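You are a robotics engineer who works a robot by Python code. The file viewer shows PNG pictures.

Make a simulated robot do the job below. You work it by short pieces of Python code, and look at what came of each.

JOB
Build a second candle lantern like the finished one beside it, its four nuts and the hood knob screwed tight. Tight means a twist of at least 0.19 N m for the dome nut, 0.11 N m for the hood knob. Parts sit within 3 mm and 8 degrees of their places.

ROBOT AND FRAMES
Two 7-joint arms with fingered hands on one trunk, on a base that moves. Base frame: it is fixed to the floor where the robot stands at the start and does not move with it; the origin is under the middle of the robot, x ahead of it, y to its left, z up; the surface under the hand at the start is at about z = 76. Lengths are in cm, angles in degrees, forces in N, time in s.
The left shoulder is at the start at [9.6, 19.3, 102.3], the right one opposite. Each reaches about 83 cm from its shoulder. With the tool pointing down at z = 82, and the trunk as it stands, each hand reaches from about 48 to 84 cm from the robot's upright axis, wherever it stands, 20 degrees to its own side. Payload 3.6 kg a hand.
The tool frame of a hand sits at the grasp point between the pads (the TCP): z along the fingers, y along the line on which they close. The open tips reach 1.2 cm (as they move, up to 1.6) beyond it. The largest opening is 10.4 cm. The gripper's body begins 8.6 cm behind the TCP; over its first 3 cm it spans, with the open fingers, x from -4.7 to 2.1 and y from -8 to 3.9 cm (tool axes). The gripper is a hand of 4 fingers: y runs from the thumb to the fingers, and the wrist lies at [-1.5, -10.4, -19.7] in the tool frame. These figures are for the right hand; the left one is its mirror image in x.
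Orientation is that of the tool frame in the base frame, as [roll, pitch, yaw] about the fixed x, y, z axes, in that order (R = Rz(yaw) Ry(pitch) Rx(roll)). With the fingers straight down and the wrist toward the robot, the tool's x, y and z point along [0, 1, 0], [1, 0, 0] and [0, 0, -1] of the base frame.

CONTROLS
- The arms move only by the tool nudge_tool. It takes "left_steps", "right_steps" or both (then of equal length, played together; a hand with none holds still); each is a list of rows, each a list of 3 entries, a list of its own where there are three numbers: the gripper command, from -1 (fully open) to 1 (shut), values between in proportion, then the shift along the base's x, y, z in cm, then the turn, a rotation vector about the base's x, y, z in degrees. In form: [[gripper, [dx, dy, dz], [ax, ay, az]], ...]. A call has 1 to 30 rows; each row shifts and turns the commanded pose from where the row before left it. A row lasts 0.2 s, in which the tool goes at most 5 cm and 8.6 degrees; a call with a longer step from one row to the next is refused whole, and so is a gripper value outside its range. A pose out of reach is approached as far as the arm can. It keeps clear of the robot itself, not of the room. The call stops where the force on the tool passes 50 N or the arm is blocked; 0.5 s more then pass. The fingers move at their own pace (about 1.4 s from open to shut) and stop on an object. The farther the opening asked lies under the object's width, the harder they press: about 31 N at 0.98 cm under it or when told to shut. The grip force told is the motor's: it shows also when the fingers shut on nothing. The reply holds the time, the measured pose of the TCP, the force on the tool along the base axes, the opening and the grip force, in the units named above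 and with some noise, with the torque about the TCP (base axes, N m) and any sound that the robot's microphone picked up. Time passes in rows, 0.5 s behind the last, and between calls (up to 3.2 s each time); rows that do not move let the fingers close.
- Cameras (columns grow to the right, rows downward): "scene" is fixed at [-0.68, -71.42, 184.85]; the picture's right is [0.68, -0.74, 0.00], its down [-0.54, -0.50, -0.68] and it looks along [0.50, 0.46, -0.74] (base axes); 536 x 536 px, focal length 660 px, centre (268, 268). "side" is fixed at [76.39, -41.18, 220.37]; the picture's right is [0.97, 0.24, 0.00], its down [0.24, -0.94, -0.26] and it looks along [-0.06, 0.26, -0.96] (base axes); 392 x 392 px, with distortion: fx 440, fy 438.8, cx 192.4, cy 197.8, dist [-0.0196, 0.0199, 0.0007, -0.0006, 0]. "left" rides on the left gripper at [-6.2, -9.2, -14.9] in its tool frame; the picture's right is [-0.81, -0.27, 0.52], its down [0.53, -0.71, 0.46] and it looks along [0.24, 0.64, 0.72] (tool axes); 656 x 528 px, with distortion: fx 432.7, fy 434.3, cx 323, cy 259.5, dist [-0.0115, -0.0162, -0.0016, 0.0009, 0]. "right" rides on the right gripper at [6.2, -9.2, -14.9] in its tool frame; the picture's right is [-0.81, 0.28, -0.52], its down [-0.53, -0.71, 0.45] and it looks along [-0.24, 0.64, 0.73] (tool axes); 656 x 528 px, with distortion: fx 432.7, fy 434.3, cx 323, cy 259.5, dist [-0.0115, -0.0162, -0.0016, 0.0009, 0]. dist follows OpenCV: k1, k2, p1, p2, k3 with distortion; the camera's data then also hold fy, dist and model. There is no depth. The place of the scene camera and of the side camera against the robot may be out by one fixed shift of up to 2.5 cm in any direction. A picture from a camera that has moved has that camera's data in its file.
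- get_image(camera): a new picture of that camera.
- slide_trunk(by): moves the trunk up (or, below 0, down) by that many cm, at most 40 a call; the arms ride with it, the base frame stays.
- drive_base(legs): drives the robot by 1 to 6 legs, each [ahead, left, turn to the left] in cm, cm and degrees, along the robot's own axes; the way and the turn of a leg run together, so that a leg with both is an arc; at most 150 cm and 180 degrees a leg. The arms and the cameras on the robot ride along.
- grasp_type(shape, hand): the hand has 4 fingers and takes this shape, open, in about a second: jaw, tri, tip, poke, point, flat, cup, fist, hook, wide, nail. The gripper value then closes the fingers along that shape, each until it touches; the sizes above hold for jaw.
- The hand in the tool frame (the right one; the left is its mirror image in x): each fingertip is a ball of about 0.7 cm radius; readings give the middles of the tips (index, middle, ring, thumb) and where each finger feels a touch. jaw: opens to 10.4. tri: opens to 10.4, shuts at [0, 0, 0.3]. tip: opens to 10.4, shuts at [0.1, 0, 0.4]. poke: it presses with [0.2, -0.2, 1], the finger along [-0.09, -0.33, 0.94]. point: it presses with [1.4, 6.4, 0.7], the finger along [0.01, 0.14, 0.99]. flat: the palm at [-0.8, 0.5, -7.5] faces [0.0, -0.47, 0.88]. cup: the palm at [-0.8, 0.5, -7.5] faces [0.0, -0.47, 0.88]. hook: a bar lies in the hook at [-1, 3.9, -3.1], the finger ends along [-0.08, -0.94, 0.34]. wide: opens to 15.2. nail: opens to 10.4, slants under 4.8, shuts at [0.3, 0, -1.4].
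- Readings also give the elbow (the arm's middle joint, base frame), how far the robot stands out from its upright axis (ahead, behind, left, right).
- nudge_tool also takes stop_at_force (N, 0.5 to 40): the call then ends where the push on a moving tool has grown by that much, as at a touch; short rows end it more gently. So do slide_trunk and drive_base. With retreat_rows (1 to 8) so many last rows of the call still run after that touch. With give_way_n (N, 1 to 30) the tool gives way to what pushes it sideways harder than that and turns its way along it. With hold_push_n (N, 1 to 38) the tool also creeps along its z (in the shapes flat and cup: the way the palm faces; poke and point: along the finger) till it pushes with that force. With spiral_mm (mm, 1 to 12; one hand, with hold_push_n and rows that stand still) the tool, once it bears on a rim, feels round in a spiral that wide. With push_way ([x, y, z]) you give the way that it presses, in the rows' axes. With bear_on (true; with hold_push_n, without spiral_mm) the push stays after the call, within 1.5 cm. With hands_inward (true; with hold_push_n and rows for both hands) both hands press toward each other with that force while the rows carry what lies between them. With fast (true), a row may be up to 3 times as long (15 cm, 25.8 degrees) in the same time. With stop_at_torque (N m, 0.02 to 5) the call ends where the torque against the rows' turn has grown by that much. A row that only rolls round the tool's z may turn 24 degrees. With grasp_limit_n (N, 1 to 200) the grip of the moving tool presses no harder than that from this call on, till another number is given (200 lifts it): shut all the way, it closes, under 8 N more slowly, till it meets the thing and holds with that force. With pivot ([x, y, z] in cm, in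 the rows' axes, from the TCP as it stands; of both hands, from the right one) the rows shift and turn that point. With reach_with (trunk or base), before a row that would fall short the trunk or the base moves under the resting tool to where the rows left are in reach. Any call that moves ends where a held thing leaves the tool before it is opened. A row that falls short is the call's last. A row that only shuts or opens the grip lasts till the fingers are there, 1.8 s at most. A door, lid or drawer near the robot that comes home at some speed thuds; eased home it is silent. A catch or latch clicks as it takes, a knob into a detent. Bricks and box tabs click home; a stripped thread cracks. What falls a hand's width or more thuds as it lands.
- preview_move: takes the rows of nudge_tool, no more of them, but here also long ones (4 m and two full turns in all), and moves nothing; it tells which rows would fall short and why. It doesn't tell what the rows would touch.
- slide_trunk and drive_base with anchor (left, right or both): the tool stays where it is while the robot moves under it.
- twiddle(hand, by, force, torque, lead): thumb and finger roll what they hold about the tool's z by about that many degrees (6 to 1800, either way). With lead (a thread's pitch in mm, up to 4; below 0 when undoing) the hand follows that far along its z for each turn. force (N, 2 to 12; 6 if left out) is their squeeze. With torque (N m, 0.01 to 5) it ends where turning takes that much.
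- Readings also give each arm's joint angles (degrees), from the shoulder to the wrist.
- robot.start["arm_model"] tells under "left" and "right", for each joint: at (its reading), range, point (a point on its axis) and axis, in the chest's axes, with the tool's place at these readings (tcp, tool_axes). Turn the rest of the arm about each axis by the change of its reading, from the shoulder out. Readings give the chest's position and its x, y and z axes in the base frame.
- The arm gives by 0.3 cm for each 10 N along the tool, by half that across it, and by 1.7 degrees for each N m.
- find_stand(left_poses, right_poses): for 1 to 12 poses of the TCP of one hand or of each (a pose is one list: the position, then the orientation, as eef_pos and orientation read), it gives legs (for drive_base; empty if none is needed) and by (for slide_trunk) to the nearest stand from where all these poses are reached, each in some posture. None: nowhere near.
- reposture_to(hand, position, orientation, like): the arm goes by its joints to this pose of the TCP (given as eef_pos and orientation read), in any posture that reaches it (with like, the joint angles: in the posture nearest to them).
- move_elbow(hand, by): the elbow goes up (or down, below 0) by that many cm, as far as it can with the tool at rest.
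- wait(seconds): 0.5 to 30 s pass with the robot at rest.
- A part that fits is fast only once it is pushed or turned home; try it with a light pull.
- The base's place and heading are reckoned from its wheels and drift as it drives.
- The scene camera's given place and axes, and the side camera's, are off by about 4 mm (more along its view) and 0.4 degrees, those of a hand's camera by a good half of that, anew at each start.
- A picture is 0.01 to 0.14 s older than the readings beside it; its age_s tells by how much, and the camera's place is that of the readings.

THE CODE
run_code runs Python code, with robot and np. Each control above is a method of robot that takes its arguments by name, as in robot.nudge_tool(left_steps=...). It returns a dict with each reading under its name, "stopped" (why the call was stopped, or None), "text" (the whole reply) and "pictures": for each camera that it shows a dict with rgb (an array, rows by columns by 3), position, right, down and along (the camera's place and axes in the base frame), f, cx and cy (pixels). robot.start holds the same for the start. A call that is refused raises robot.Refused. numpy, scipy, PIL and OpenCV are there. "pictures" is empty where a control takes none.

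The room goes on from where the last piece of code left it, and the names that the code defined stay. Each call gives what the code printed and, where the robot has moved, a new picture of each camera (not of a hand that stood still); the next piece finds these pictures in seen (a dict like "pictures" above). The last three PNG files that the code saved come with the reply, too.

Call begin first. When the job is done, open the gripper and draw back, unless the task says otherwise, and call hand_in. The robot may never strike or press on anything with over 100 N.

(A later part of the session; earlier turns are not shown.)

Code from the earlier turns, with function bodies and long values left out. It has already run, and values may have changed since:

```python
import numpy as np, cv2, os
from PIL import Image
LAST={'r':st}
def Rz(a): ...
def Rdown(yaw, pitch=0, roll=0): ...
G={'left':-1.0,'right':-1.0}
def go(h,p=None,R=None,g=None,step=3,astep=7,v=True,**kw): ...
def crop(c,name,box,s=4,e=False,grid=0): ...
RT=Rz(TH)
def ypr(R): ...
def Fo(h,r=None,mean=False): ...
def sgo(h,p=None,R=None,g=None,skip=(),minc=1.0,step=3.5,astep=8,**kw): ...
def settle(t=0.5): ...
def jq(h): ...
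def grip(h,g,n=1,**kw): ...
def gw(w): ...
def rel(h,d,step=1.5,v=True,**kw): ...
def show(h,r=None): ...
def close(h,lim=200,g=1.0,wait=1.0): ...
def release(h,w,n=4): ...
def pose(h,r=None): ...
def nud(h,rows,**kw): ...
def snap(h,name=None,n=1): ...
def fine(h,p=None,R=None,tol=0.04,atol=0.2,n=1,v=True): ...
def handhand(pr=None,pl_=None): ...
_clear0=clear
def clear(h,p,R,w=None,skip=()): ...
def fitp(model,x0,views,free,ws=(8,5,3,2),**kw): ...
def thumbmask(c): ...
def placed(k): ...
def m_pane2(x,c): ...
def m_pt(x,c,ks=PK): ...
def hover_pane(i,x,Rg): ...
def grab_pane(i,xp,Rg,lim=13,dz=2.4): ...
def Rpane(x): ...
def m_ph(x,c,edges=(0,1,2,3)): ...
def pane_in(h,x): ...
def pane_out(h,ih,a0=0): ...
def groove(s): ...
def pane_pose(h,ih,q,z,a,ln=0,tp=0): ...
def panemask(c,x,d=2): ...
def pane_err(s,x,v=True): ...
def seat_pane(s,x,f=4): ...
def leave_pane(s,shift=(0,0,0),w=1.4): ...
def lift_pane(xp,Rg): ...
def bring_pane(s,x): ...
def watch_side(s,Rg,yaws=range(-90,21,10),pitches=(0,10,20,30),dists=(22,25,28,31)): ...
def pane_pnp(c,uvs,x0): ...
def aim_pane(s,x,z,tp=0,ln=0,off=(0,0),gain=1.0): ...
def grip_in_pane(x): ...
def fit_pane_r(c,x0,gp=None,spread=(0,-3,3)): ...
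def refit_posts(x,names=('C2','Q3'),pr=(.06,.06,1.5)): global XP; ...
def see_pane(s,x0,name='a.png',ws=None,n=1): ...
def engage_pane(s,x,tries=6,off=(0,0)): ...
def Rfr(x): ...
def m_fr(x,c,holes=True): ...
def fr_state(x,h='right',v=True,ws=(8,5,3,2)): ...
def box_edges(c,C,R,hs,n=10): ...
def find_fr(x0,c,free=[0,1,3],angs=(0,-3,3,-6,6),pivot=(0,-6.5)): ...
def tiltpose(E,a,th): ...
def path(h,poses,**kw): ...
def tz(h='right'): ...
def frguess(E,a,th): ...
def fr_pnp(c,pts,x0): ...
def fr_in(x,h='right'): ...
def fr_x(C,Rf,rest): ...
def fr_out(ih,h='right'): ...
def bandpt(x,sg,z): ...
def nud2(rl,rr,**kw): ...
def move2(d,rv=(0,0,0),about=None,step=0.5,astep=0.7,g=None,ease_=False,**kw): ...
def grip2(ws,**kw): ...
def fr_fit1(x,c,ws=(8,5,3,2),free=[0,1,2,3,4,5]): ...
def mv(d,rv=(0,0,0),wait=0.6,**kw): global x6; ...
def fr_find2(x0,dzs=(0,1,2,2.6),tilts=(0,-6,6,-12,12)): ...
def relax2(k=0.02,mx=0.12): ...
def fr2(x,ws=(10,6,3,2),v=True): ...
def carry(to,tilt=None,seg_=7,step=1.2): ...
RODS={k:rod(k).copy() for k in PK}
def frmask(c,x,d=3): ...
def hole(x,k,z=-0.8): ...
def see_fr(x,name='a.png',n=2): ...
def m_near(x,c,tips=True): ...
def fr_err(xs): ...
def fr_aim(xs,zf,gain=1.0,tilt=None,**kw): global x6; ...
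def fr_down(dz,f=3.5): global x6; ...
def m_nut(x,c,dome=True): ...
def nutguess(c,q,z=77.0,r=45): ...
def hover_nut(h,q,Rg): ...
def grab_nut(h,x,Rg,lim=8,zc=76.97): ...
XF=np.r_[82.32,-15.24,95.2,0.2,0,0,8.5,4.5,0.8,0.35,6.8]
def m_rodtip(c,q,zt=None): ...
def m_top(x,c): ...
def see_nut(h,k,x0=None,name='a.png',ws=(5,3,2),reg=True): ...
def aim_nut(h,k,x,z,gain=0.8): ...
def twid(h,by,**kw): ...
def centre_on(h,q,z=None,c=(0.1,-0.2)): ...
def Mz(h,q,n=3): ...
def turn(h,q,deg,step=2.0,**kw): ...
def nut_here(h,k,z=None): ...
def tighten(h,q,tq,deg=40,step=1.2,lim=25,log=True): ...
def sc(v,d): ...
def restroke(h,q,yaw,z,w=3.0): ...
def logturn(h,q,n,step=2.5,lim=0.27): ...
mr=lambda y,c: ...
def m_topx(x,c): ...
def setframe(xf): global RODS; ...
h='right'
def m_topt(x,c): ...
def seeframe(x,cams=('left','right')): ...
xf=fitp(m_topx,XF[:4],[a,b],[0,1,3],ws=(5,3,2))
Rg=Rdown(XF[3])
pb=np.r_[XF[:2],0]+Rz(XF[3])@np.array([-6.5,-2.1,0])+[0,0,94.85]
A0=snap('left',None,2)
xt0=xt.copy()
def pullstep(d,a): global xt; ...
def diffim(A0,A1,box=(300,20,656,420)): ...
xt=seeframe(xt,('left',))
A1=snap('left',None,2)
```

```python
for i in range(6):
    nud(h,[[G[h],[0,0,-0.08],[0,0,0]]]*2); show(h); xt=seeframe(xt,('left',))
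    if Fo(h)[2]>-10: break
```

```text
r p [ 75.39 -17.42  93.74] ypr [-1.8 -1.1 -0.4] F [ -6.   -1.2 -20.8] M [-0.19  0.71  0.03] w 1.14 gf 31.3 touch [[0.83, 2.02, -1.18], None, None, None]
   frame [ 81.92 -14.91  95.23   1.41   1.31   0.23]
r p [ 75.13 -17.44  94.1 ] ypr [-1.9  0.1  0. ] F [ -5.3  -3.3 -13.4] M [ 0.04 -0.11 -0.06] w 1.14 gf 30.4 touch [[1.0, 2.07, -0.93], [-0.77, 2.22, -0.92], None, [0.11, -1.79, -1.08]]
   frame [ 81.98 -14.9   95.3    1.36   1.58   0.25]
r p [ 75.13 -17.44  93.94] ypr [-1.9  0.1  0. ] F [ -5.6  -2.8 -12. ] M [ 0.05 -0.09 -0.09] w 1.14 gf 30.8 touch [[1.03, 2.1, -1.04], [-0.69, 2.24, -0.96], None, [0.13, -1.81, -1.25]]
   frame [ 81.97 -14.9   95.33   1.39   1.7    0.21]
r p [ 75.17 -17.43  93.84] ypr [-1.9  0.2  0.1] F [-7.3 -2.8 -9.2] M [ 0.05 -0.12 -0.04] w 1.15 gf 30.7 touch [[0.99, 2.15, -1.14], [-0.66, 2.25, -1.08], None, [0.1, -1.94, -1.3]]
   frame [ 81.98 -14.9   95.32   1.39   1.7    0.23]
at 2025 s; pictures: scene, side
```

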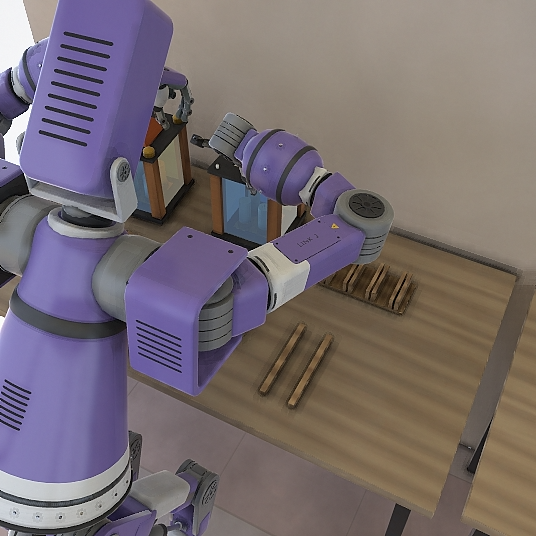

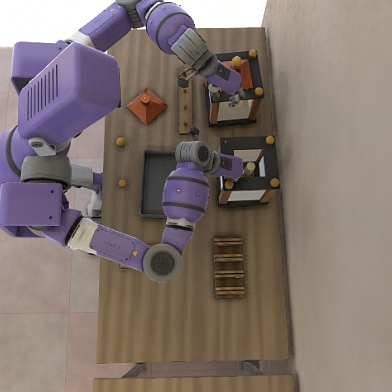

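```python
for i in range(8):
    nud(h,[[G[h],[-0.075,-0.02,-0.055],[0,0,0]]]*2); show(h); xt=seeframe(xt,('left',))
    if xt[4]<0.0 or Fo(h)[2]>-1: break
A1=snap('left',None,2); diffim(A0,A1); print(LAST['r']['right_fingertips'])
```

```text
r p [ 75.   -17.46  93.79] ypr [-1.9  0.3  0.1] F [-7.7 -3.7 -9.7] M [ 0.07 -0.16 -0.06] w 1.15 gf 31.4 touch [[0.89, 2.06, -1.08], [-0.66, 2.21, -1.02], None, [0.01, -1.81, -1.17]]
   frame [ 81.79 -14.89  95.23   1.4    1.03   0.23]
r p [ 74.82 -17.49  93.69] ypr [-1.9  0.4  0.1] F [ -7.1  -2.1 -11.3] M [ 0.03 -0.25 -0.07] w 1.15 gf 31.8 touch [[1.07, 2.12, -1.16], [-0.71, 2.22, -1.11], None, [0.08, -1.77, -1.19]]
   frame [ 81.6  -14.92  95.17   1.42   0.54   0.14]
r p [ 74.68 -17.51  93.57] ypr [-1.9  0.4  0.1] F [ -6.2  -1.5 -11.2] M [ 0.04 -0.21 -0.09] w 1.15 gf 31.6 touch [[1.01, 2.07, -1.11], [-0.74, 2.26, -1.13], None, [0.21, -1.76, -1.16]]
   frame [ 81.46 -14.94  95.05   1.33  -0.18   0.23]
[[0.76, 1.22, 0.3], [-0.81, 0.51, 0.07], [-2.43, -0.44, -6.46], [-0.04, -1.28, 0.19]]
at 2027 s; pictures: scene, right, side, a.png
```

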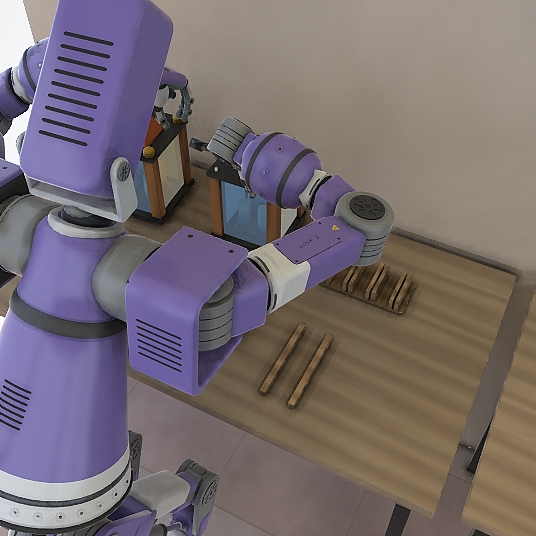

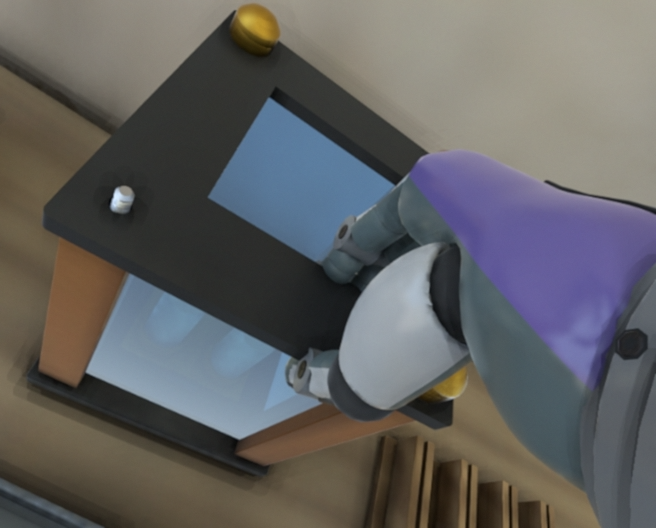

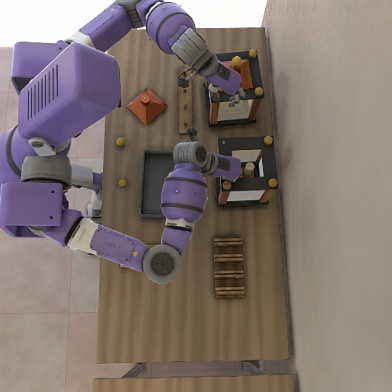

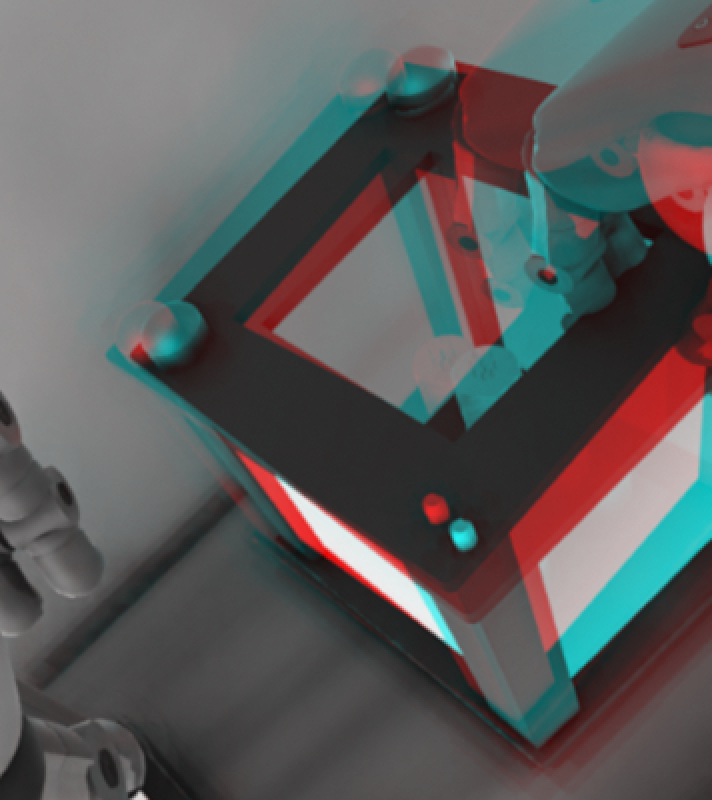

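```python
for i in range(6):
    f=Fo(h); nud(h,[[G[h],[float(np.clip(f[0]*0.01,-0.07,0.07)),float(np.clip(f[1]*0.01,-0.04,0.04)),-0.06],[0,0,0]]]*2); show(h); xt=seeframe(xt,('left',))
    if Fo(h)[2]>-3: break
for lim in(20,12,6): grip(h,1.0,grasp_limit_n=lim); show(h)
release(h,5.6,8); xt=seeframe(xt,('left',)); print(LAST['r']['right_fingertips'])
```

```text
r p [ 74.55 -17.55  93.42] ypr [-1.8  0.5  0.1] F [ -6.3  -1.4 -11.3] M [ 0.03 -0.28  0.01] w 1.15 gf 30.9 touch [[1.01, 2.13, -1.16], [-0.72, 2.1, -1.18], None, [0.14, -1.81, -1.2]]
   frame [ 81.29 -14.91  95.14   1.48   0.02   0.1 ]
r p [ 74.43 -17.53  93.25] ypr [-1.8  0.5  0. ] F [ -3.9   0.2 -14.6] M [-0.05 -0.35 -0.02] w 1.16 gf 31.4 touch [[1.04, 2.17, -1.41], [-0.86, -0.07, 0.16], None, [0.05, -1.66, -1.35]]
   frame [ 81.22 -14.94  95.29   1.56   0.12   0.03]
r p [ 74.39 -17.51  93.13] ypr [-1.8  0.5  0. ] F [ -4.3  -0.3 -12.1] M [-0.02 -0.27  0.01] w 1.14 gf 31.1 touch [[0.92, 2.25, -1.54], [-0.78, 0.05, 0.15], None, [0.04, -1.75, -1.37]]
   frame [ 81.2  -14.97  95.16   1.48  -0.44   0.11]
r p [ 74.3  -17.52  93.01] ypr [-1.8  0.5  0. ] F [ -3.1  -0.1 -10.9] M [-0.04 -0.25  0.02] w 1.15 gf 30.9 touch [[0.94, 2.24, -1.57], [-0.79, -0.01, 0.2], None, [0.08, -1.71, -1.32]]
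   frame [ 81.2  -14.95  95.16   1.49  -0.44   0.07]
r p [ 74.24 -17.52  92.89] ypr [-1.8  0.5  0. ] F [-3.3 -0.6 -8.6] M [-0.06 -0.25  0.04] w 1.15 gf 31.2 touch [[1.02, 2.16, -1.54], [-0.84, 0.05, 0.06], None, [0.03, -1.69, -1.45]]
   frame [ 81.19 -14.96  95.19   1.5   -0.4    0.1 ]
r p [ 74.47 -17.49  93.12] ypr [-1.8  0.6 -0.2] F [-1.6  0.9 -3.8] M [-0.07 -0.28  0.06] w 1.15 gf 30.9 touch [[1.02, 2.19, -1.46], [-0.76, 0.03, 0.12], [-3.3, 0.91, -3.34], [0.15, -1.73, -1.35]]
   frame [ 81.19 -14.97  95.2    1.5   -0.32   0.08]
r p [ 74.44 -17.43  93.05] ypr [-1.8  0.5 -0.2] F [-0.1  1.3 -2.9] M [-0.22 -0.06 -0.03] w 1.12 gf 21.4 touch [[1.13, 2.19, -1.69], [-0.9, 0.11, 0.08], [-3.32, 0.95, -3.47], [0.1, -1.6, -1.45]]
r p [ 74.44 -17.43  93.05] ypr [-1.8  0.5 -0.2] F [ 0.5  1.5 -0.9] M [-0.05  0.01  0.01] w 1.14 gf 13.1 touch [[1.0, 2.16, -1.43], [-0.82, 2.34, -1.49], [-3.31, 0.88, -3.42], [0.05, -1.69, -1.49]]
r p [ 74.41 -17.44  93.06] ypr [-1.9  0.3 -0.2] F [ 1.4  1.5 -0.3] M [-0.03  0.04  0.02] w 1.12 gf 6.5 touch [[0.97, 2.25, -1.52], [-0.89, 2.41, -1.47], None, [0.01, -1.61, -1.41]]
r p [ 74.36 -17.41  93.12] ypr [-1.8  0.3 -0.3] F [1.7 2.4 1.5] M [-0.07 -0.    0.05] w 5.44 gf 0.1 touch [None, None, [-3.28, 0.51, -3.18], None]
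   frame [ 81.13 -14.91  95.22   1.59  -0.06   0.01]
[[0.95, 3.51, 0.36], [-0.86, 3.47, 0.43], [-2.51, -0.65, -5.45], [-0.11, -3.5, 0.28]]
at 2037 s; pictures: scene, right, side
```

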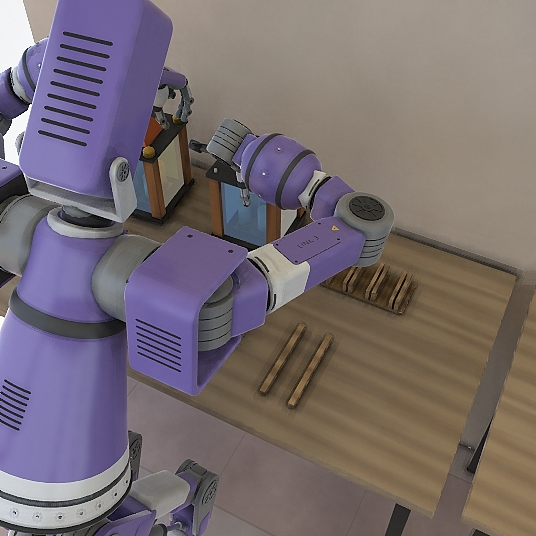

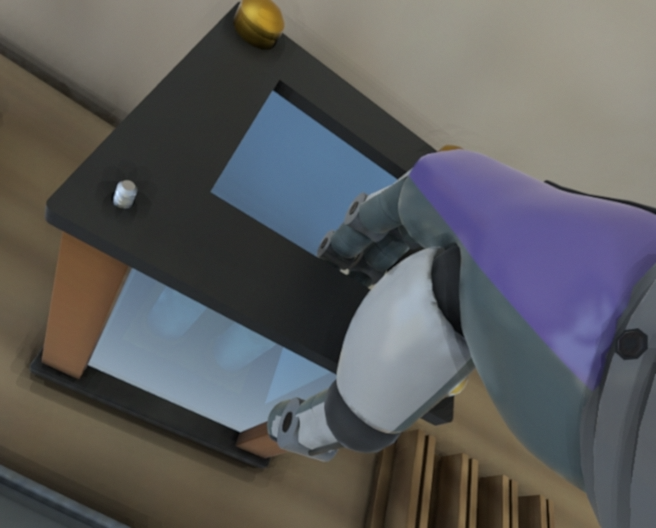

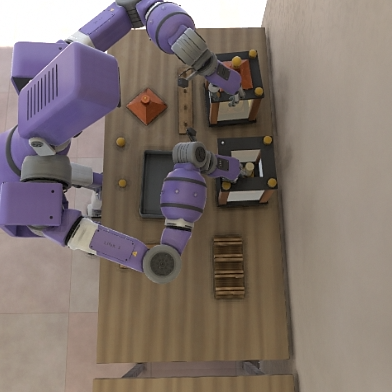

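```python
rel(h,[0.1,0.2,0.6],0.2,stop_at_force=6); rel(h,[0,0,7],0.7,stop_at_force=5); sgo(h,[72,-24,104],Rdown(5),g=gw(3.4)); settle()
a=thumbmask(snap('right','U2',3)); b=thumbmask(snap('left','U3',3)); xf=fitp(m_topx,np.r_[xt[:2],95.2,xt[3]],[a,b],[0,1,3],ws=(5,3,2)); setframe(xf)
xt=seeframe(xt)
crop(a,'a.png',[0,100,340,528],2,True); crop(b,'b.png',[340,20,656,440],2,True)
```

```text
r p [ 74.4  -17.22  93.77] ypr [-1.8  0.2 -0.3] F [-0.6 -0.3  0.2] M [ 0.01 -0.03 -0.03] w 5.44 gf 0.1 
r p [ 74.38 -17.27 100.77] ypr [-1.8  0.2 -0.2] F [ 0.2 -0.1  0.1] M [-0.02  0.01  0.  ] w 5.44 gf 0.0 
r p [ 71.96 -24.01 104.02] ypr [5.  0.  0.1] F [ 0.2 -0.6  0.7] M [-0.02 -0.04  0.01] w 3.42 gf 0.1 
fit [ 81.19 -14.82   1.7 ] inliers ['95/97', '47/83'] med 0.66
{'FL': array([74.17, -8.22]), 'FR': array([ 74.62, -21.79]), 'BL': array([87.77, -7.84]), 'BR': array([ 88.15, -21.28])}
   frame [ 81.15 -14.84  95.28   1.81   0.42  -0.  ]
at 2043 s; pictures: scene, right, side, a.png, b.png
```

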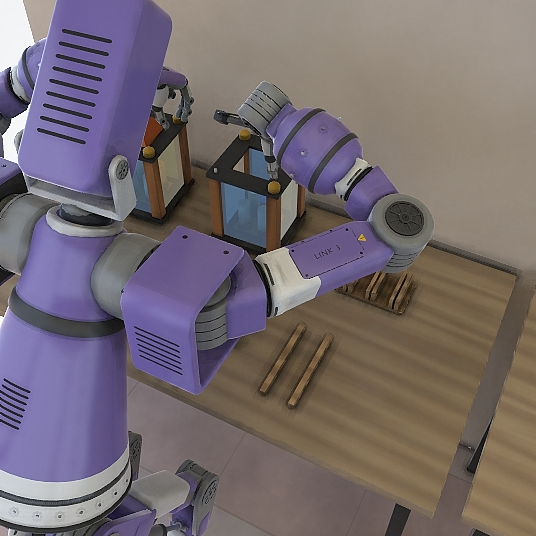

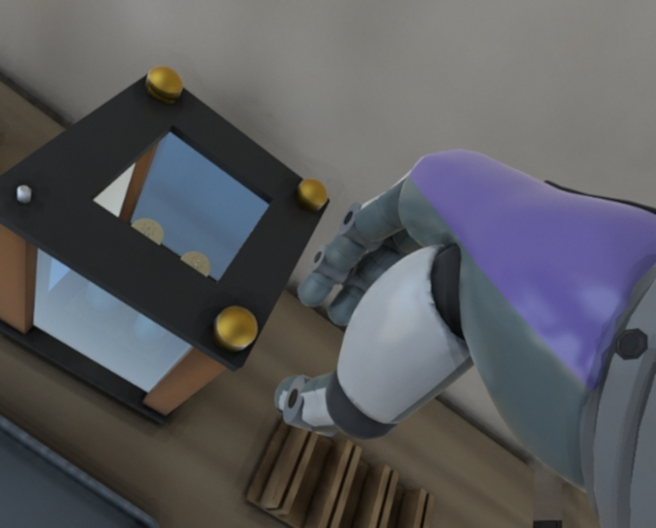

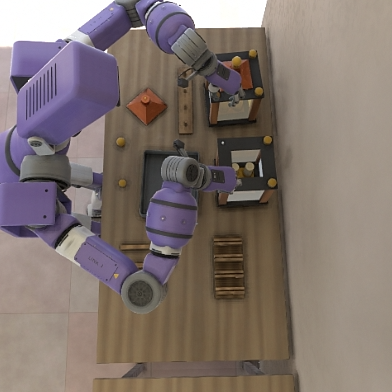

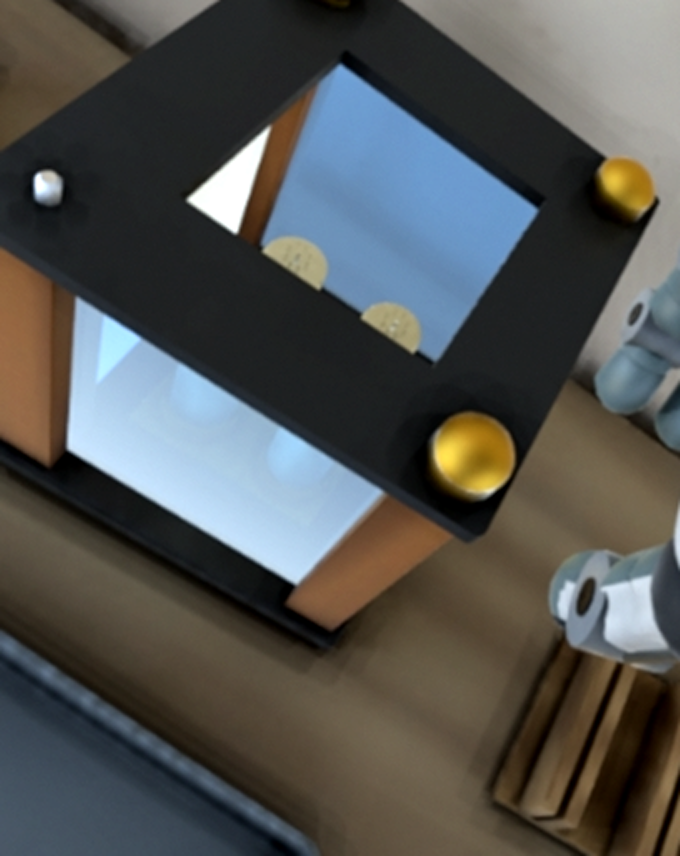

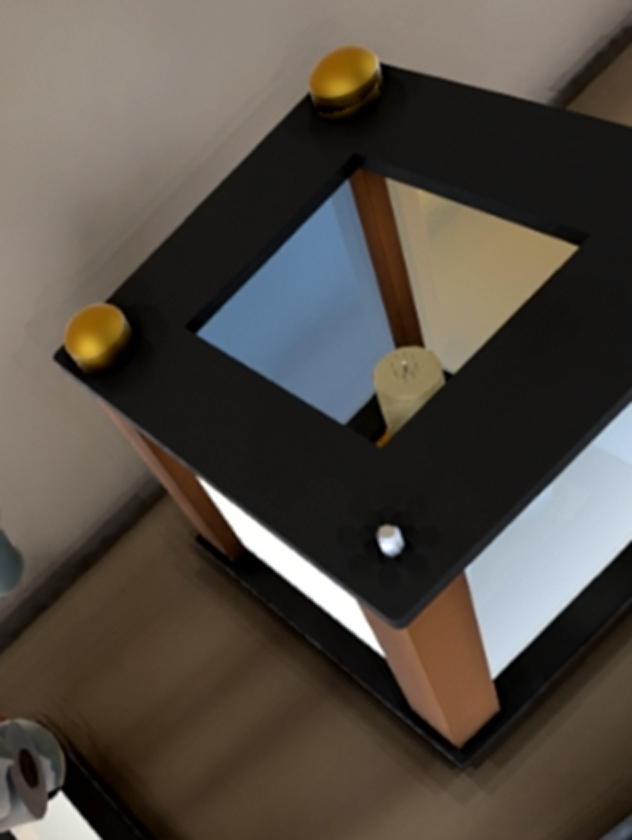

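```python
def goodgrip(h):
    T=LAST['r'][h+'_touch']; ok=all(T[i] is not None and T[i][2]<0.7 and abs(T[i][1])<1.55 for i in(0,1,3)) and np.linalg.norm(Fo(h))<5.5 and LAST['r'][h+'_gripper_width']>1.3
    print('   grip ok' if ok else '   GRIP BAD',[t for i,t in enumerate(LAST['r'][h+'_fingertips']) if i!=2]); return ok
def seat_fingers(h,q,Rg,z=96.5,up=0.04,cy=-0.1):
    fine(h,np.r_[q,97.6]-Rg@np.array([0,cy,0]),Rg,v=False)
    r=go(h,np.r_[q,z]-Rg@np.array([0,cy,0]),Rg,step=0.06,stop_at_force=1.8,v=False); settle(); show(h)
    if up: nud(h,[[G[h],[0,0,up],[0,0,0]]]); show(h)
k='BR'; Rg=Rdown(-38,1.8)
sgo('left',[70,4,105.5],Rdown(-25))
sgo(h,[83,-23,102],Rdown(-30),g=gw(3.0)); sgo(h,np.r_[RODS[k],98.6],Rg,skip=('rBR',),step=1.5,stop_at_force=4,minc=0.5); settle(); qn=nut_here(h,k); print(qn,jq(h),clear(h,*pose(h),skip=('rBR','lan')))
q2=nut_here(h,k); qn=(qn+q2)/2
seat_fingers(h,qn,Rg)
close(h,10); goodgrip(h)
```

```text
l p [ 70.     4.01 105.51] ypr [-25.  -0.  -0.] F [ 0.2 -0.8  0. ] M [-0.01  0.01 -0.02] w 2.91 gf 0.0 
r p [ 82.96 -22.98 101.99] ypr [-30.   -0.1  -0. ] F [-0.   0.3 -0.1] M [ 0.03 -0.01  0.05] w 3.14 gf 0.1 
r p [ 88.17 -21.34  98.63] ypr [-37.9   1.8  -0. ] F [ 0.4  0.3 -0.8] M [-0.02  0.04  0.01] w 3.14 gf 0.0 
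   nut [ 0.03 -0.13] cam shift [-0.06 -0.04 -0.05]
[ 88.16 -21.43] [116.8  10.7 -80.   64.2  44.5 -96.3  85.8] (1.6, 'wall')
   nut [ 0.04 -0.12] cam shift [-0.06 -0.04 -0.05]
   >> stopped in row 19 (right hand): the force on the tool changed by as much as was asked; 
r p [ 88.18 -21.49  96.71] ypr [-38.3   1.8   0.1] F [-0.5  1.   1. ] M [0.05 0.04 0.01] w 2.8 gf 0.0 touch [None, None, None, [0.35, -2.59, 1.3]]
r p [ 88.17 -21.47  96.67] ypr [-38.3   1.8   0.1] F [-0.2  0.   1.5] M [-0.   -0.01  0.03] w 3.05 gf 0.1 touch [None, None, None, [0.33, -2.55, 1.18]]
r p [ 88.2  -21.52  96.73] ypr [-38.3   1.8   0.1] F [ 0.1 -1.8 -0.1] M [-0.    0.02  0.03] w 3.08 gf 0.1 touch [None, None, None, [0.38, -2.59, 1.24]]
r p [ 88.23 -21.55  96.73] ypr [-38.3   1.8   0.1] F [ 0.5 -0.8 -0.1] M [0.05 0.05 0.02] w 1.76 gf 8.6 touch [[0.74, 0.71, 0.32], [-0.58, 0.77, 0.18], None, [0.17, -1.7, 0.4]]
   GRIP BAD [[0.88, 1.27, 0.36], [-0.78, 1.26, 0.4], [-0.01, -2.09, 0.3]]
at 2058 s; pictures: scene, right, left, side
```

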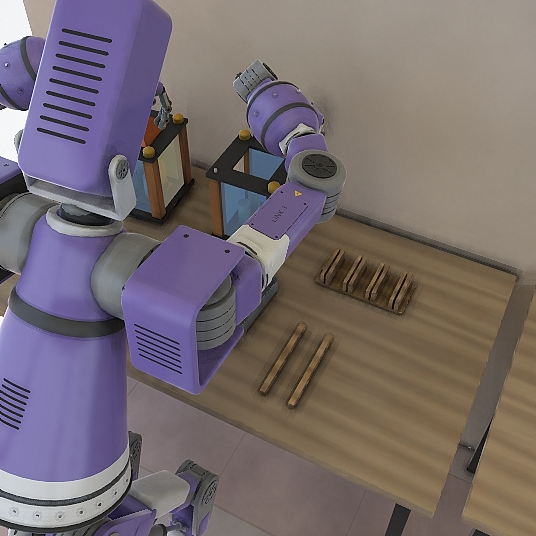

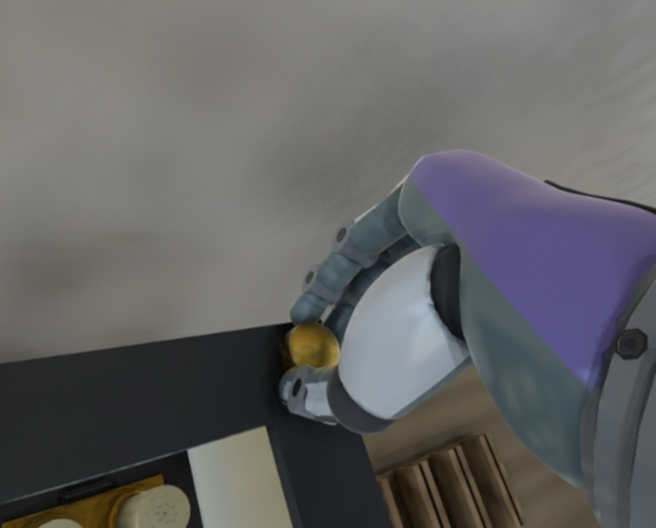

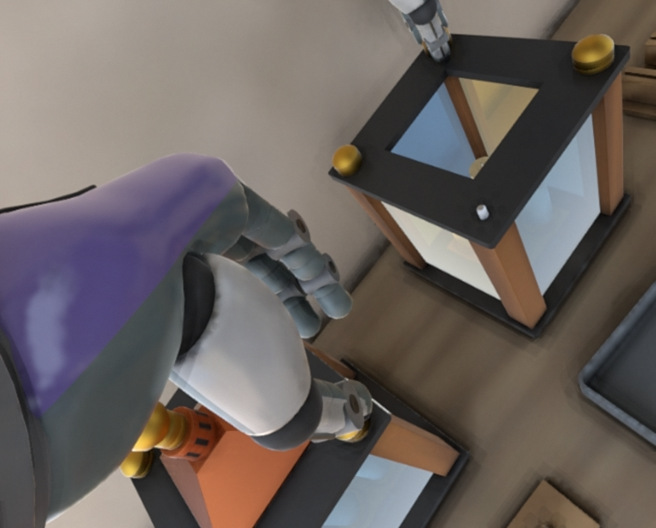

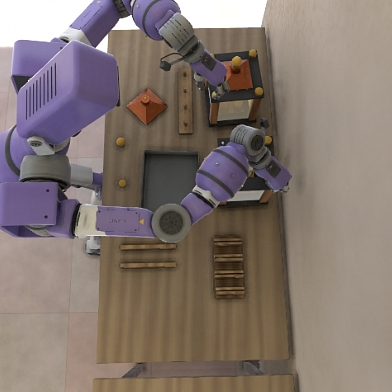

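```python
def tipcentre(h):
    T=np.array([LAST['r'][h+'_fingertips'][i][:2] for i in(0,1,3)]); A=2*(T[1:]-T[0]); b_=(T[1:]**2).sum(1)-(T[0]**2).sum(); c=np.linalg.solve(A,b_)
    p,R=pose(h); return c,(p+R@np.r_[c,0.35])[:2]
c_,qn=tipcentre(h); p,R=pose(h); d=R@np.r_[c_-[0,-0.08],0]; d[2]=-0.02; print(c_,qn,d)
nud(h,[[G[h],(d/2).tolist(),[0,0,0]]]*2); settle(); show(h); print(tipcentre(h))
close(h,17); ok=goodgrip(h); print(tipcentre(h))
if ok: close(h,24); ok=goodgrip(h); print(tipcentre(h))
```

```text
[ 0.06 -0.31] [ 88.03 -21.32] [-0.14  0.19 -0.02]
r p [ 88.11 -21.4   96.69] ypr [-38.3   1.9   0.1] F [ 2.6 -2.3 -0.3] M [0.03 0.   0.03] w 1.69 gf 9.6 touch [[0.76, 0.77, 0.42], [-0.77, 0.89, 0.22], None, [0.21, -1.5, 0.4]]
(array([-0.03, -0.16]), array([ 87.98, -21.33]))
r p [ 88.13 -21.38  96.65] ypr [-38.2   1.9   0.1] F [ 3.3 -1.1 -0. ] M [0.01 0.01 0.08] w 1.44 gf 16.6 touch [[0.62, 0.94, 0.39], [-0.75, 0.91, 0.11], None, [0.03, -1.41, 0.26]]
   grip ok [[0.99, 1.13, 0.38], [-0.98, 1.19, 0.43], [-0.25, -1.79, 0.23]]
(array([-0.04, -0.16]), array([ 88.  , -21.32]))
r p [ 88.13 -21.45  96.63] ypr [-38.3   1.9   0.1] F [ 0.4 -5.2 -0.1] M [-0.02 -0.01 -0.09] w 1.26 gf 24.2 touch [[0.88, 0.79, 0.42], [-0.16, 0.91, 0.72], None, [0.13, -1.6, 0.32]]
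   GRIP BAD [[1.0, 1.06, 0.39], [-0.49, 1.21, 0.38], [0.13, -1.86, 0.35]]
(array([ 0.11, -0.27]), array([ 88.  , -21.21]))
at 2063 s; pictures: scene, right, side
```

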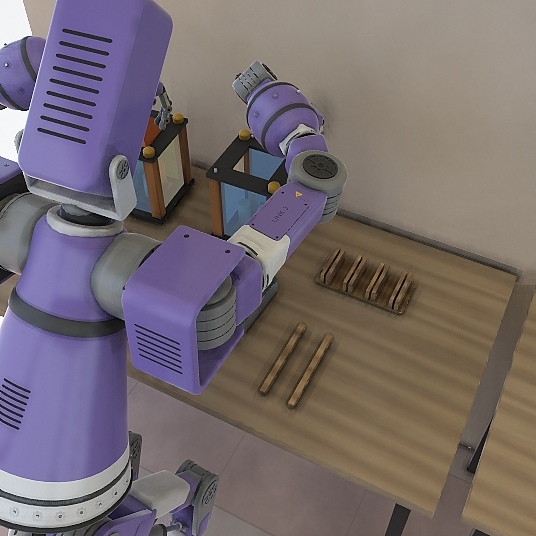

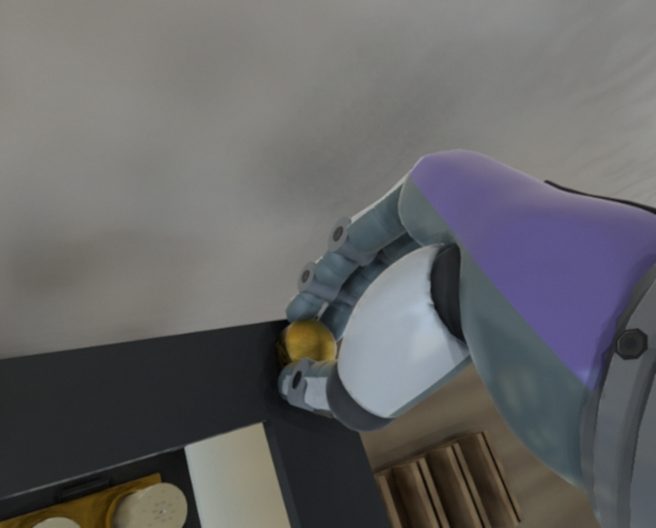

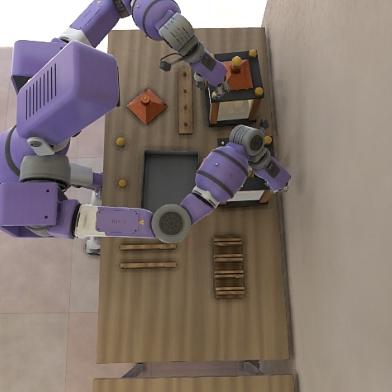

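```python
def stroke(h,q,tq,deg,step=1.2,fstop=6):
    m1=Mz(h,q,2); y0=ypr(pose(h)[1])[0]; p,R=pose(h); C=np.r_[q,p[2]]; n=min(30,int(deg/step))
    r=path(h,[(C+Rz(-step*i)@(p-C),Rz(-step*i)@R) for i in range(1,n+1)],stop_at_torque=max(0.05,tq-m1),stop_at_force=fstop)
    M=RT.T@np.array(r[h+'_moment']); m=Mz(h,q,3); print('turned',(ypr(pose(h)[1])[0]-y0).round(1),'M0',round(m1,3),'M end',M.round(2),'HELD',round(m,3)); show(h); goodgrip(h); return m
qn=np.array([88.0,-21.32])
release(h,2.8); fine(h,np.r_[qn,96.68]-Rg@np.array([0,-0.16,0]),Rg); close(h,16); ok=goodgrip(h); print(tipcentre(h))
if ok: m=stroke(h,qn,0.24,28)
```

```text
r p [ 88.16 -21.51  96.64] ypr [-38.3   1.9   0.1] F [-0.6  0.3  2.6] M [0.06 0.03 0.05] w 2.8 gf 0.0 touch [None, None, None, [0.38, -2.54, 1.17]]
r p [ 88.12 -21.4   96.69] ypr [-38.    1.8   0. ] F [0.1 0.9 2.6] M [ 0.05  0.02 -0.02] w 2.74 gf 0.0 touch [None, None, None, [0.23, -2.3, 1.18]]
r p [ 88.08 -21.38  96.66] ypr [-37.9   1.7   0. ] F [-2.6 -0.1  1.1] M [0.05 0.06 0.  ] w 1.71 gf 16.6 touch [[0.73, 1.15, 0.37], [-0.69, 1.22, 0.18], None, [0.07, -1.16, 0.36]]
   grip ok [[0.78, 1.66, 0.33], [-0.91, 1.61, 0.41], [-0.15, -1.6, 0.27]]
(array([-0.02,  0.13]), array([ 88.18, -21.48]))
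turned -27.5 M0 0.009 M end [0.1  0.02 0.11] HELD 0.124
r p [ 88.03 -21.36  96.62] ypr [-65.3   1.7   0.1] F [-0.3  1.1  0.2] M [0.09 0.06 0.12] w 1.69 gf 16.2 touch [[0.62, 1.26, 0.23], [-0.74, 1.35, 0.32], None, [-0.03, -1.26, 0.42]]
   grip ok [[0.89, 1.43, 0.31], [-1.06, 1.59, 0.33], [-0.08, -1.48, 0.29]]
at 2079 s; pictures: scene, right, side
```

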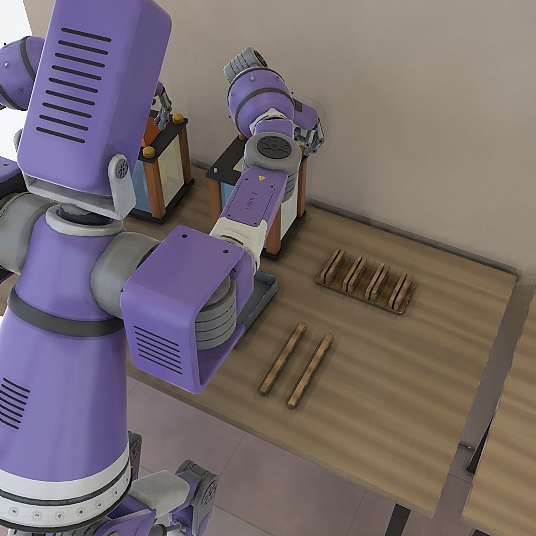

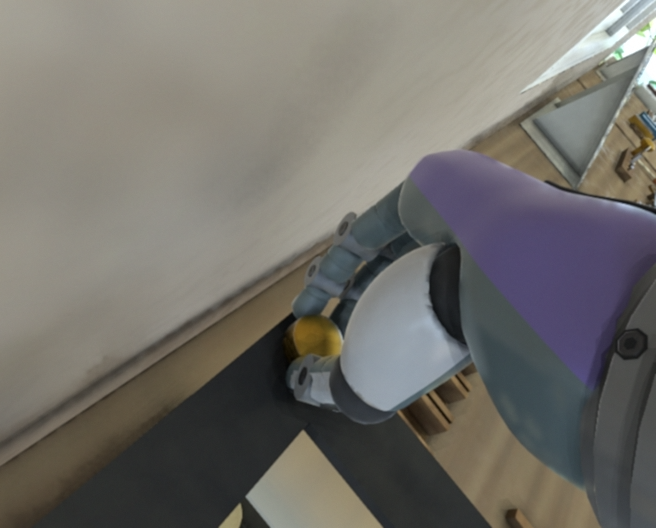

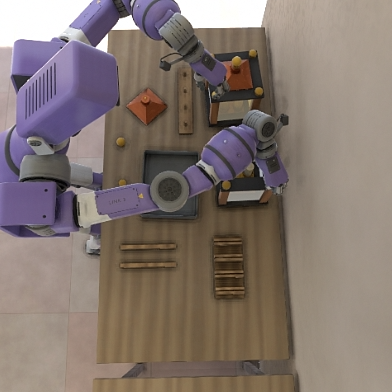

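```python
def regrip(h,q,yaw,z,lim,pitch=1.8,w=2.8,cy=-0.1):
    release(h,w); rel(h,[0,0,0.25],v=False); turn(h,q,yaw-ypr(pose(h)[1])[0],3.0,stop_at_force=4); Rg=Rdown(yaw,pitch)
    fine(h,np.r_[q,z]-Rg@np.array([0,cy,0]),Rg); close(h,lim); return goodgrip(h)
qn=np.array([88.05,-21.37]); print(_clear0(h,np.r_[qn,96.7],Rdown(-29),3.0,('rBR','lan')))
ok=regrip(h,qn,-29,96.68,20)
if ok: m=stroke(h,qn,0.27,35)
```

```text
(1.4, 'wall')
r p [ 88.03 -21.33  96.61] ypr [-65.3   1.7   0.1] F [ 0.2 -0.1  0.6] M [ 0.06 -0.02  0.01] w 2.77 gf 0.0 touch [None, None, None, [0.37, -2.4, 1.14]]
r p [ 88.14 -21.4   96.72] ypr [-29.    1.7  -0. ] F [ 0.5  0.2 -0.1] M [-0.03  0.01  0.01] w 2.92 gf 0.0 
r p [ 88.14 -21.38  96.72] ypr [-28.9   1.6  -0. ] F [0.2 0.5 0.4] M [0.01 0.01 0.03] w 1.66 gf 18.6 touch [[0.5, 0.92, 0.15], [-0.72, 1.03, 0.25], None, [0.0, -1.39, 0.19]]
   grip ok [[0.78, 1.2, 0.3], [-0.99, 1.3, 0.39], [0.0, -1.82, 0.34]]
   >> stopped in row 29 (right hand): the force on the tool changed by as much as was asked; 
turned -33.4 M0 0.031 M end [0.22 0.07 0.23] HELD 0.043
r p [ 88.07 -21.49  96.62] ypr [-62.3   1.4  -0.3] F [-0.3  0.6  0.1] M [ 0.12  0.04 -0.01] w 1.43 gf 19.9 touch [[0.68, 0.98, 0.36], [-0.66, 1.07, 0.28], None, [0.53, -2.24, 1.2]]
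   GRIP BAD [[0.93, 1.29, 0.43], [-0.89, 1.27, 0.45], [0.36, -1.89, 0.23]]
at 2099 s; pictures: scene, side
```

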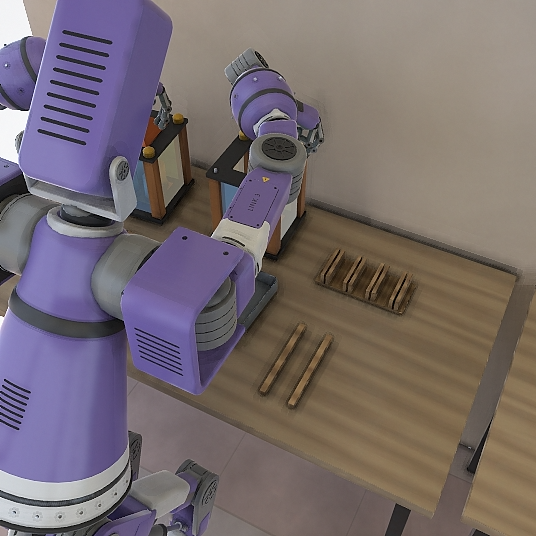

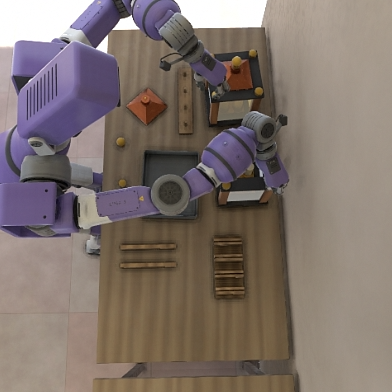

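```python
ok=regrip(h,qn,-30,96.68,23,pitch=1.4)
if ok:
    qn=0.5*(qn+tipcentre(h)[1]); m=stroke(h,qn,0.28,32,fstop=8)
```

```text
r p [ 88.06 -21.51  96.62] ypr [-62.4   1.4  -0.2] F [ 0.3 -0.6  1.9] M [ 0.07  0.01 -0.03] w 2.85 gf 0.1 touch [None, None, None, [0.38, -2.45, 1.18]]
r p [ 88.13 -21.39  96.69] ypr [-30.    1.4  -0. ] F [-0.4 -0.4 -0.1] M [0.02 0.   0.01] w 2.84 gf 0.1 touch [None, None, None, [0.32, -2.48, 1.22]]
r p [ 88.13 -21.36  96.65] ypr [-30.1   1.4  -0.1] F [-2.3  0.8  0. ] M [0.03 0.1  0.01] w 1.41 gf 22.4 touch [[0.69, 0.92, 0.23], [-0.65, 1.04, 0.31], None, [0.05, -1.4, 0.38]]
   grip ok [[0.98, 1.25, 0.23], [-0.9, 1.37, 0.35], [0.16, -1.73, 0.32]]
   >> stopped in row 13 (right hand): the force on the tool changed by as much as was asked; 
turned -14.4 M0 0.006 M end [0.04 0.05 0.02] HELD 0.006
r p [ 88.01 -21.2   96.63] ypr [-44.5   1.2   0.1] F [-1.8  1.8  0.8] M [ 0.05  0.03 -0.02] w 1.25 gf 23.4 touch [[0.76, 0.96, 0.22], [-0.64, 1.23, 0.59], None, [0.12, -1.29, 0.39]]
   GRIP BAD [[1.02, 1.27, 0.36], [-1.02, 1.51, 0.36], [0.01, -1.55, 0.27]]
at 2114 s; pictures: scene, right, side
```

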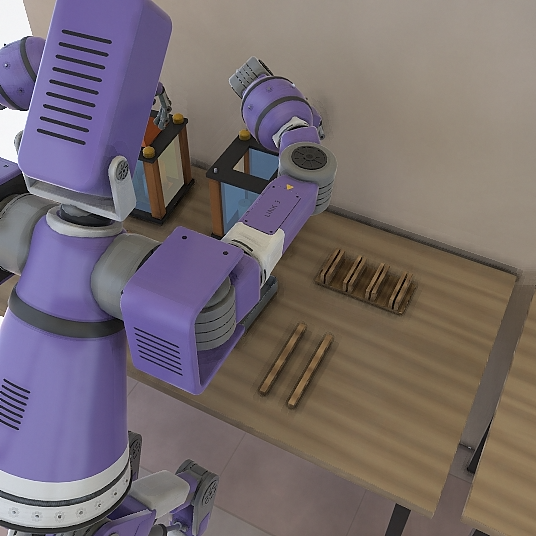

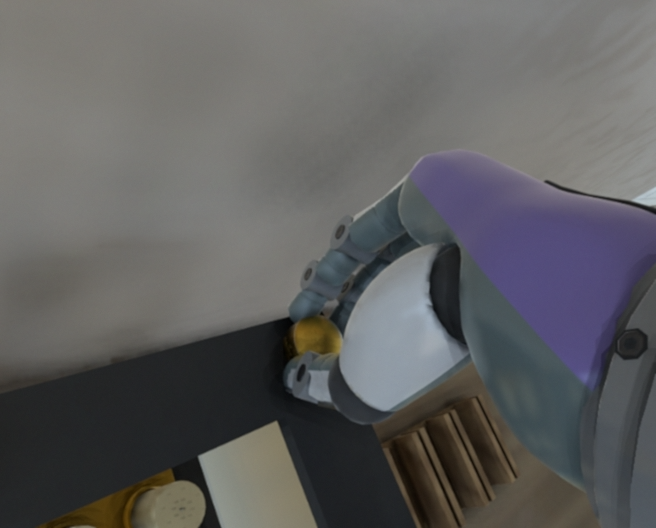

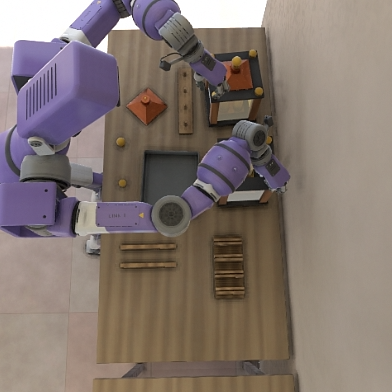

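```python
def logstroke(h,q,tq,deg,step=2.4):
    n=int(deg/step); p,R=pose(h); C=np.r_[q,p[2]]; hist=[]
    for i in range(n):
        p,R=pose(h); C=np.r_[q,p[2]]
        r=path(h,[(C+Rz(-step*t)@(p-C),Rz(-step*t)@R) for t in(.5,1)]); M=RT.T@np.array(r[h+'_moment']); F=Fo(h,r); d=(pose(h)[0]-np.r_[q,0])/100; m=M[2]+d[0]*F[1]-d[1]*F[0]; hist.append(m)
        print(ypr(pose(h)[1])[0].round(1),'m',round(m,2),'F',F.round(1),'z',pose(h)[0][2].round(2),r[h+'_gripper_width'],[t[:2] for j,t in enumerate(r[h+'_fingertips']) if j!=2],[t and t[2] for j,t in enumerate(r[h+'_touch']) if j!=2])
        if np.linalg.norm(F)>7.5 or r[h+'_gripper_width']<1.15 or r['stopped']: print('abort'); break
        if m>tq and (len(hist)>1 and hist[-2]>tq-0.05): break
    m=Mz(h,q,3); print('HELD',round(m,3)); return m
qn=np.array([88.03,-21.33])
ok=regrip(h,qn,-29,96.66,20,pitch=1.6)
if ok: m=logstroke(h,qn,0.26,36)
```

```text
r p [ 88.02 -21.21  96.7 ] ypr [-44.4   1.3   0. ] F [-0.1  0.2  2.3] M [ 0.05  0.06 -0.01] w 2.66 gf 0.2 touch [None, None, None, [0.31, -2.55, 1.21]]
r p [ 88.12 -21.38  96.66] ypr [-29.    1.6  -0.1] F [0.  0.9 1.6] M [ 0.02  0.01 -0.02] w 2.77 gf 0.1 touch [None, None, None, [0.35, -2.49, 1.23]]
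r p [ 88.13 -21.38  96.65] ypr [-29.    1.5  -0.1] F [-0.7 -0.1  0.2] M [ 0.07  0.09 -0.04] w 1.52 gf 20.3 touch [[0.66, 1.04, 0.24], [-0.7, 1.13, 0.35], None, [0.13, -1.37, 0.42]]
   grip ok [[1.02, 1.27, 0.37], [-0.79, 1.49, 0.44], [0.07, -1.65, 0.31]]
-31.4 m 0.08 F [-1.3  1.  -0.6] z 96.65 1.51 [[1.02, 1.27], [-0.79, 1.49], [-0.05, -1.63]] [0.18, 0.42, 0.38]
-33.8 m 0.08 F [-1.5  2.8  0.8] z 96.65 1.52 [[1.01, 1.17], [-0.79, 1.49], [-0.11, -1.68]] [0.25, 0.41, 0.38]
-36.2 m 0.16 F [-2.1  2.1 -0.2] z 96.65 1.48 [[0.94, 1.31], [-0.79, 1.49], [-0.06, -1.78]] [0.14, 0.4, 1.11]
-38.6 m 0.14 F [-2.9  2.8 -0.5] z 96.66 1.45 [[0.94, 1.31], [-0.93, 1.4], [0.04, -1.79]] [0.2, 0.45, 1.23]
-40.9 m 0.05 F [-1.9  4.4  0.1] z 96.62 1.45 [[0.88, 1.31], [-0.99, 1.4], [-0.26, -1.83]] [0.15, 0.38, 1.15]
-43.3 m 0.12 F [-0.   5.6  0.6] z 96.62 1.44 [[0.88, 1.31], [-1.01, 1.51], [-0.28, -1.74]] [0.19, 0.56, 1.2]
-45.7 m 0.08 F [-1.   5.   0.5] z 96.6 1.48 [[0.88, 1.31], [-1.01, 1.51], [-0.3, -1.71]] [0.21, 0.56, 0.59]
-48.1 m 0.1 F [ 0.2  4.8 -0.5] z 96.59 1.47 [[0.88, 1.31], [-1.07, 1.54], [-0.3, -1.71]] [0.21, 0.48, 1.26]
-50.5 m 0.12 F [ 0.2  5.3 -0.1] z 96.59 1.43 [[0.88, 1.31], [-1.07, 1.54], [-0.38, -1.78]] [0.25, 0.46, 1.22]
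-52.8 m 0.17 F [ 3.3  6.7 -0.2] z 96.58 1.41 [[0.88, 1.23], [-1.07, 1.54], [-0.55, -1.67]] [0.22, 0.46, 1.25]
-55.1 m 0.16 F [ 2.6  6.8 -0.1] z 96.59 1.41 [[0.88, 1.23], [-1.07, 1.54], [-0.55, -1.67]] [0.24, 0.43, 1.32]
-57.5 m 0.15 F [2.4 5.9 0.1] z 96.59 1.41 [[0.9, 1.19], [-1.05, 1.68], [-0.65, -1.82]] [0.29, 1.1, 1.17]
-59.9 m 0.17 F [ 4.2  4.1 -0.5] z 96.57 1.31 [[1.01, 1.1], [-0.94, 1.59], [-0.65, -1.82]] [0.38, 1.13, 1.2]
-62.3 m 0.24 F [6.7 3.3 0.1] z 96.56 1.27 [[0.96, 1.03], [-0.94, 1.59], [-0.68, -1.81]] [0.33, 1.12, 1.19]
abort
HELD 0.223
at 2133 s; pictures: scene, right, side
```

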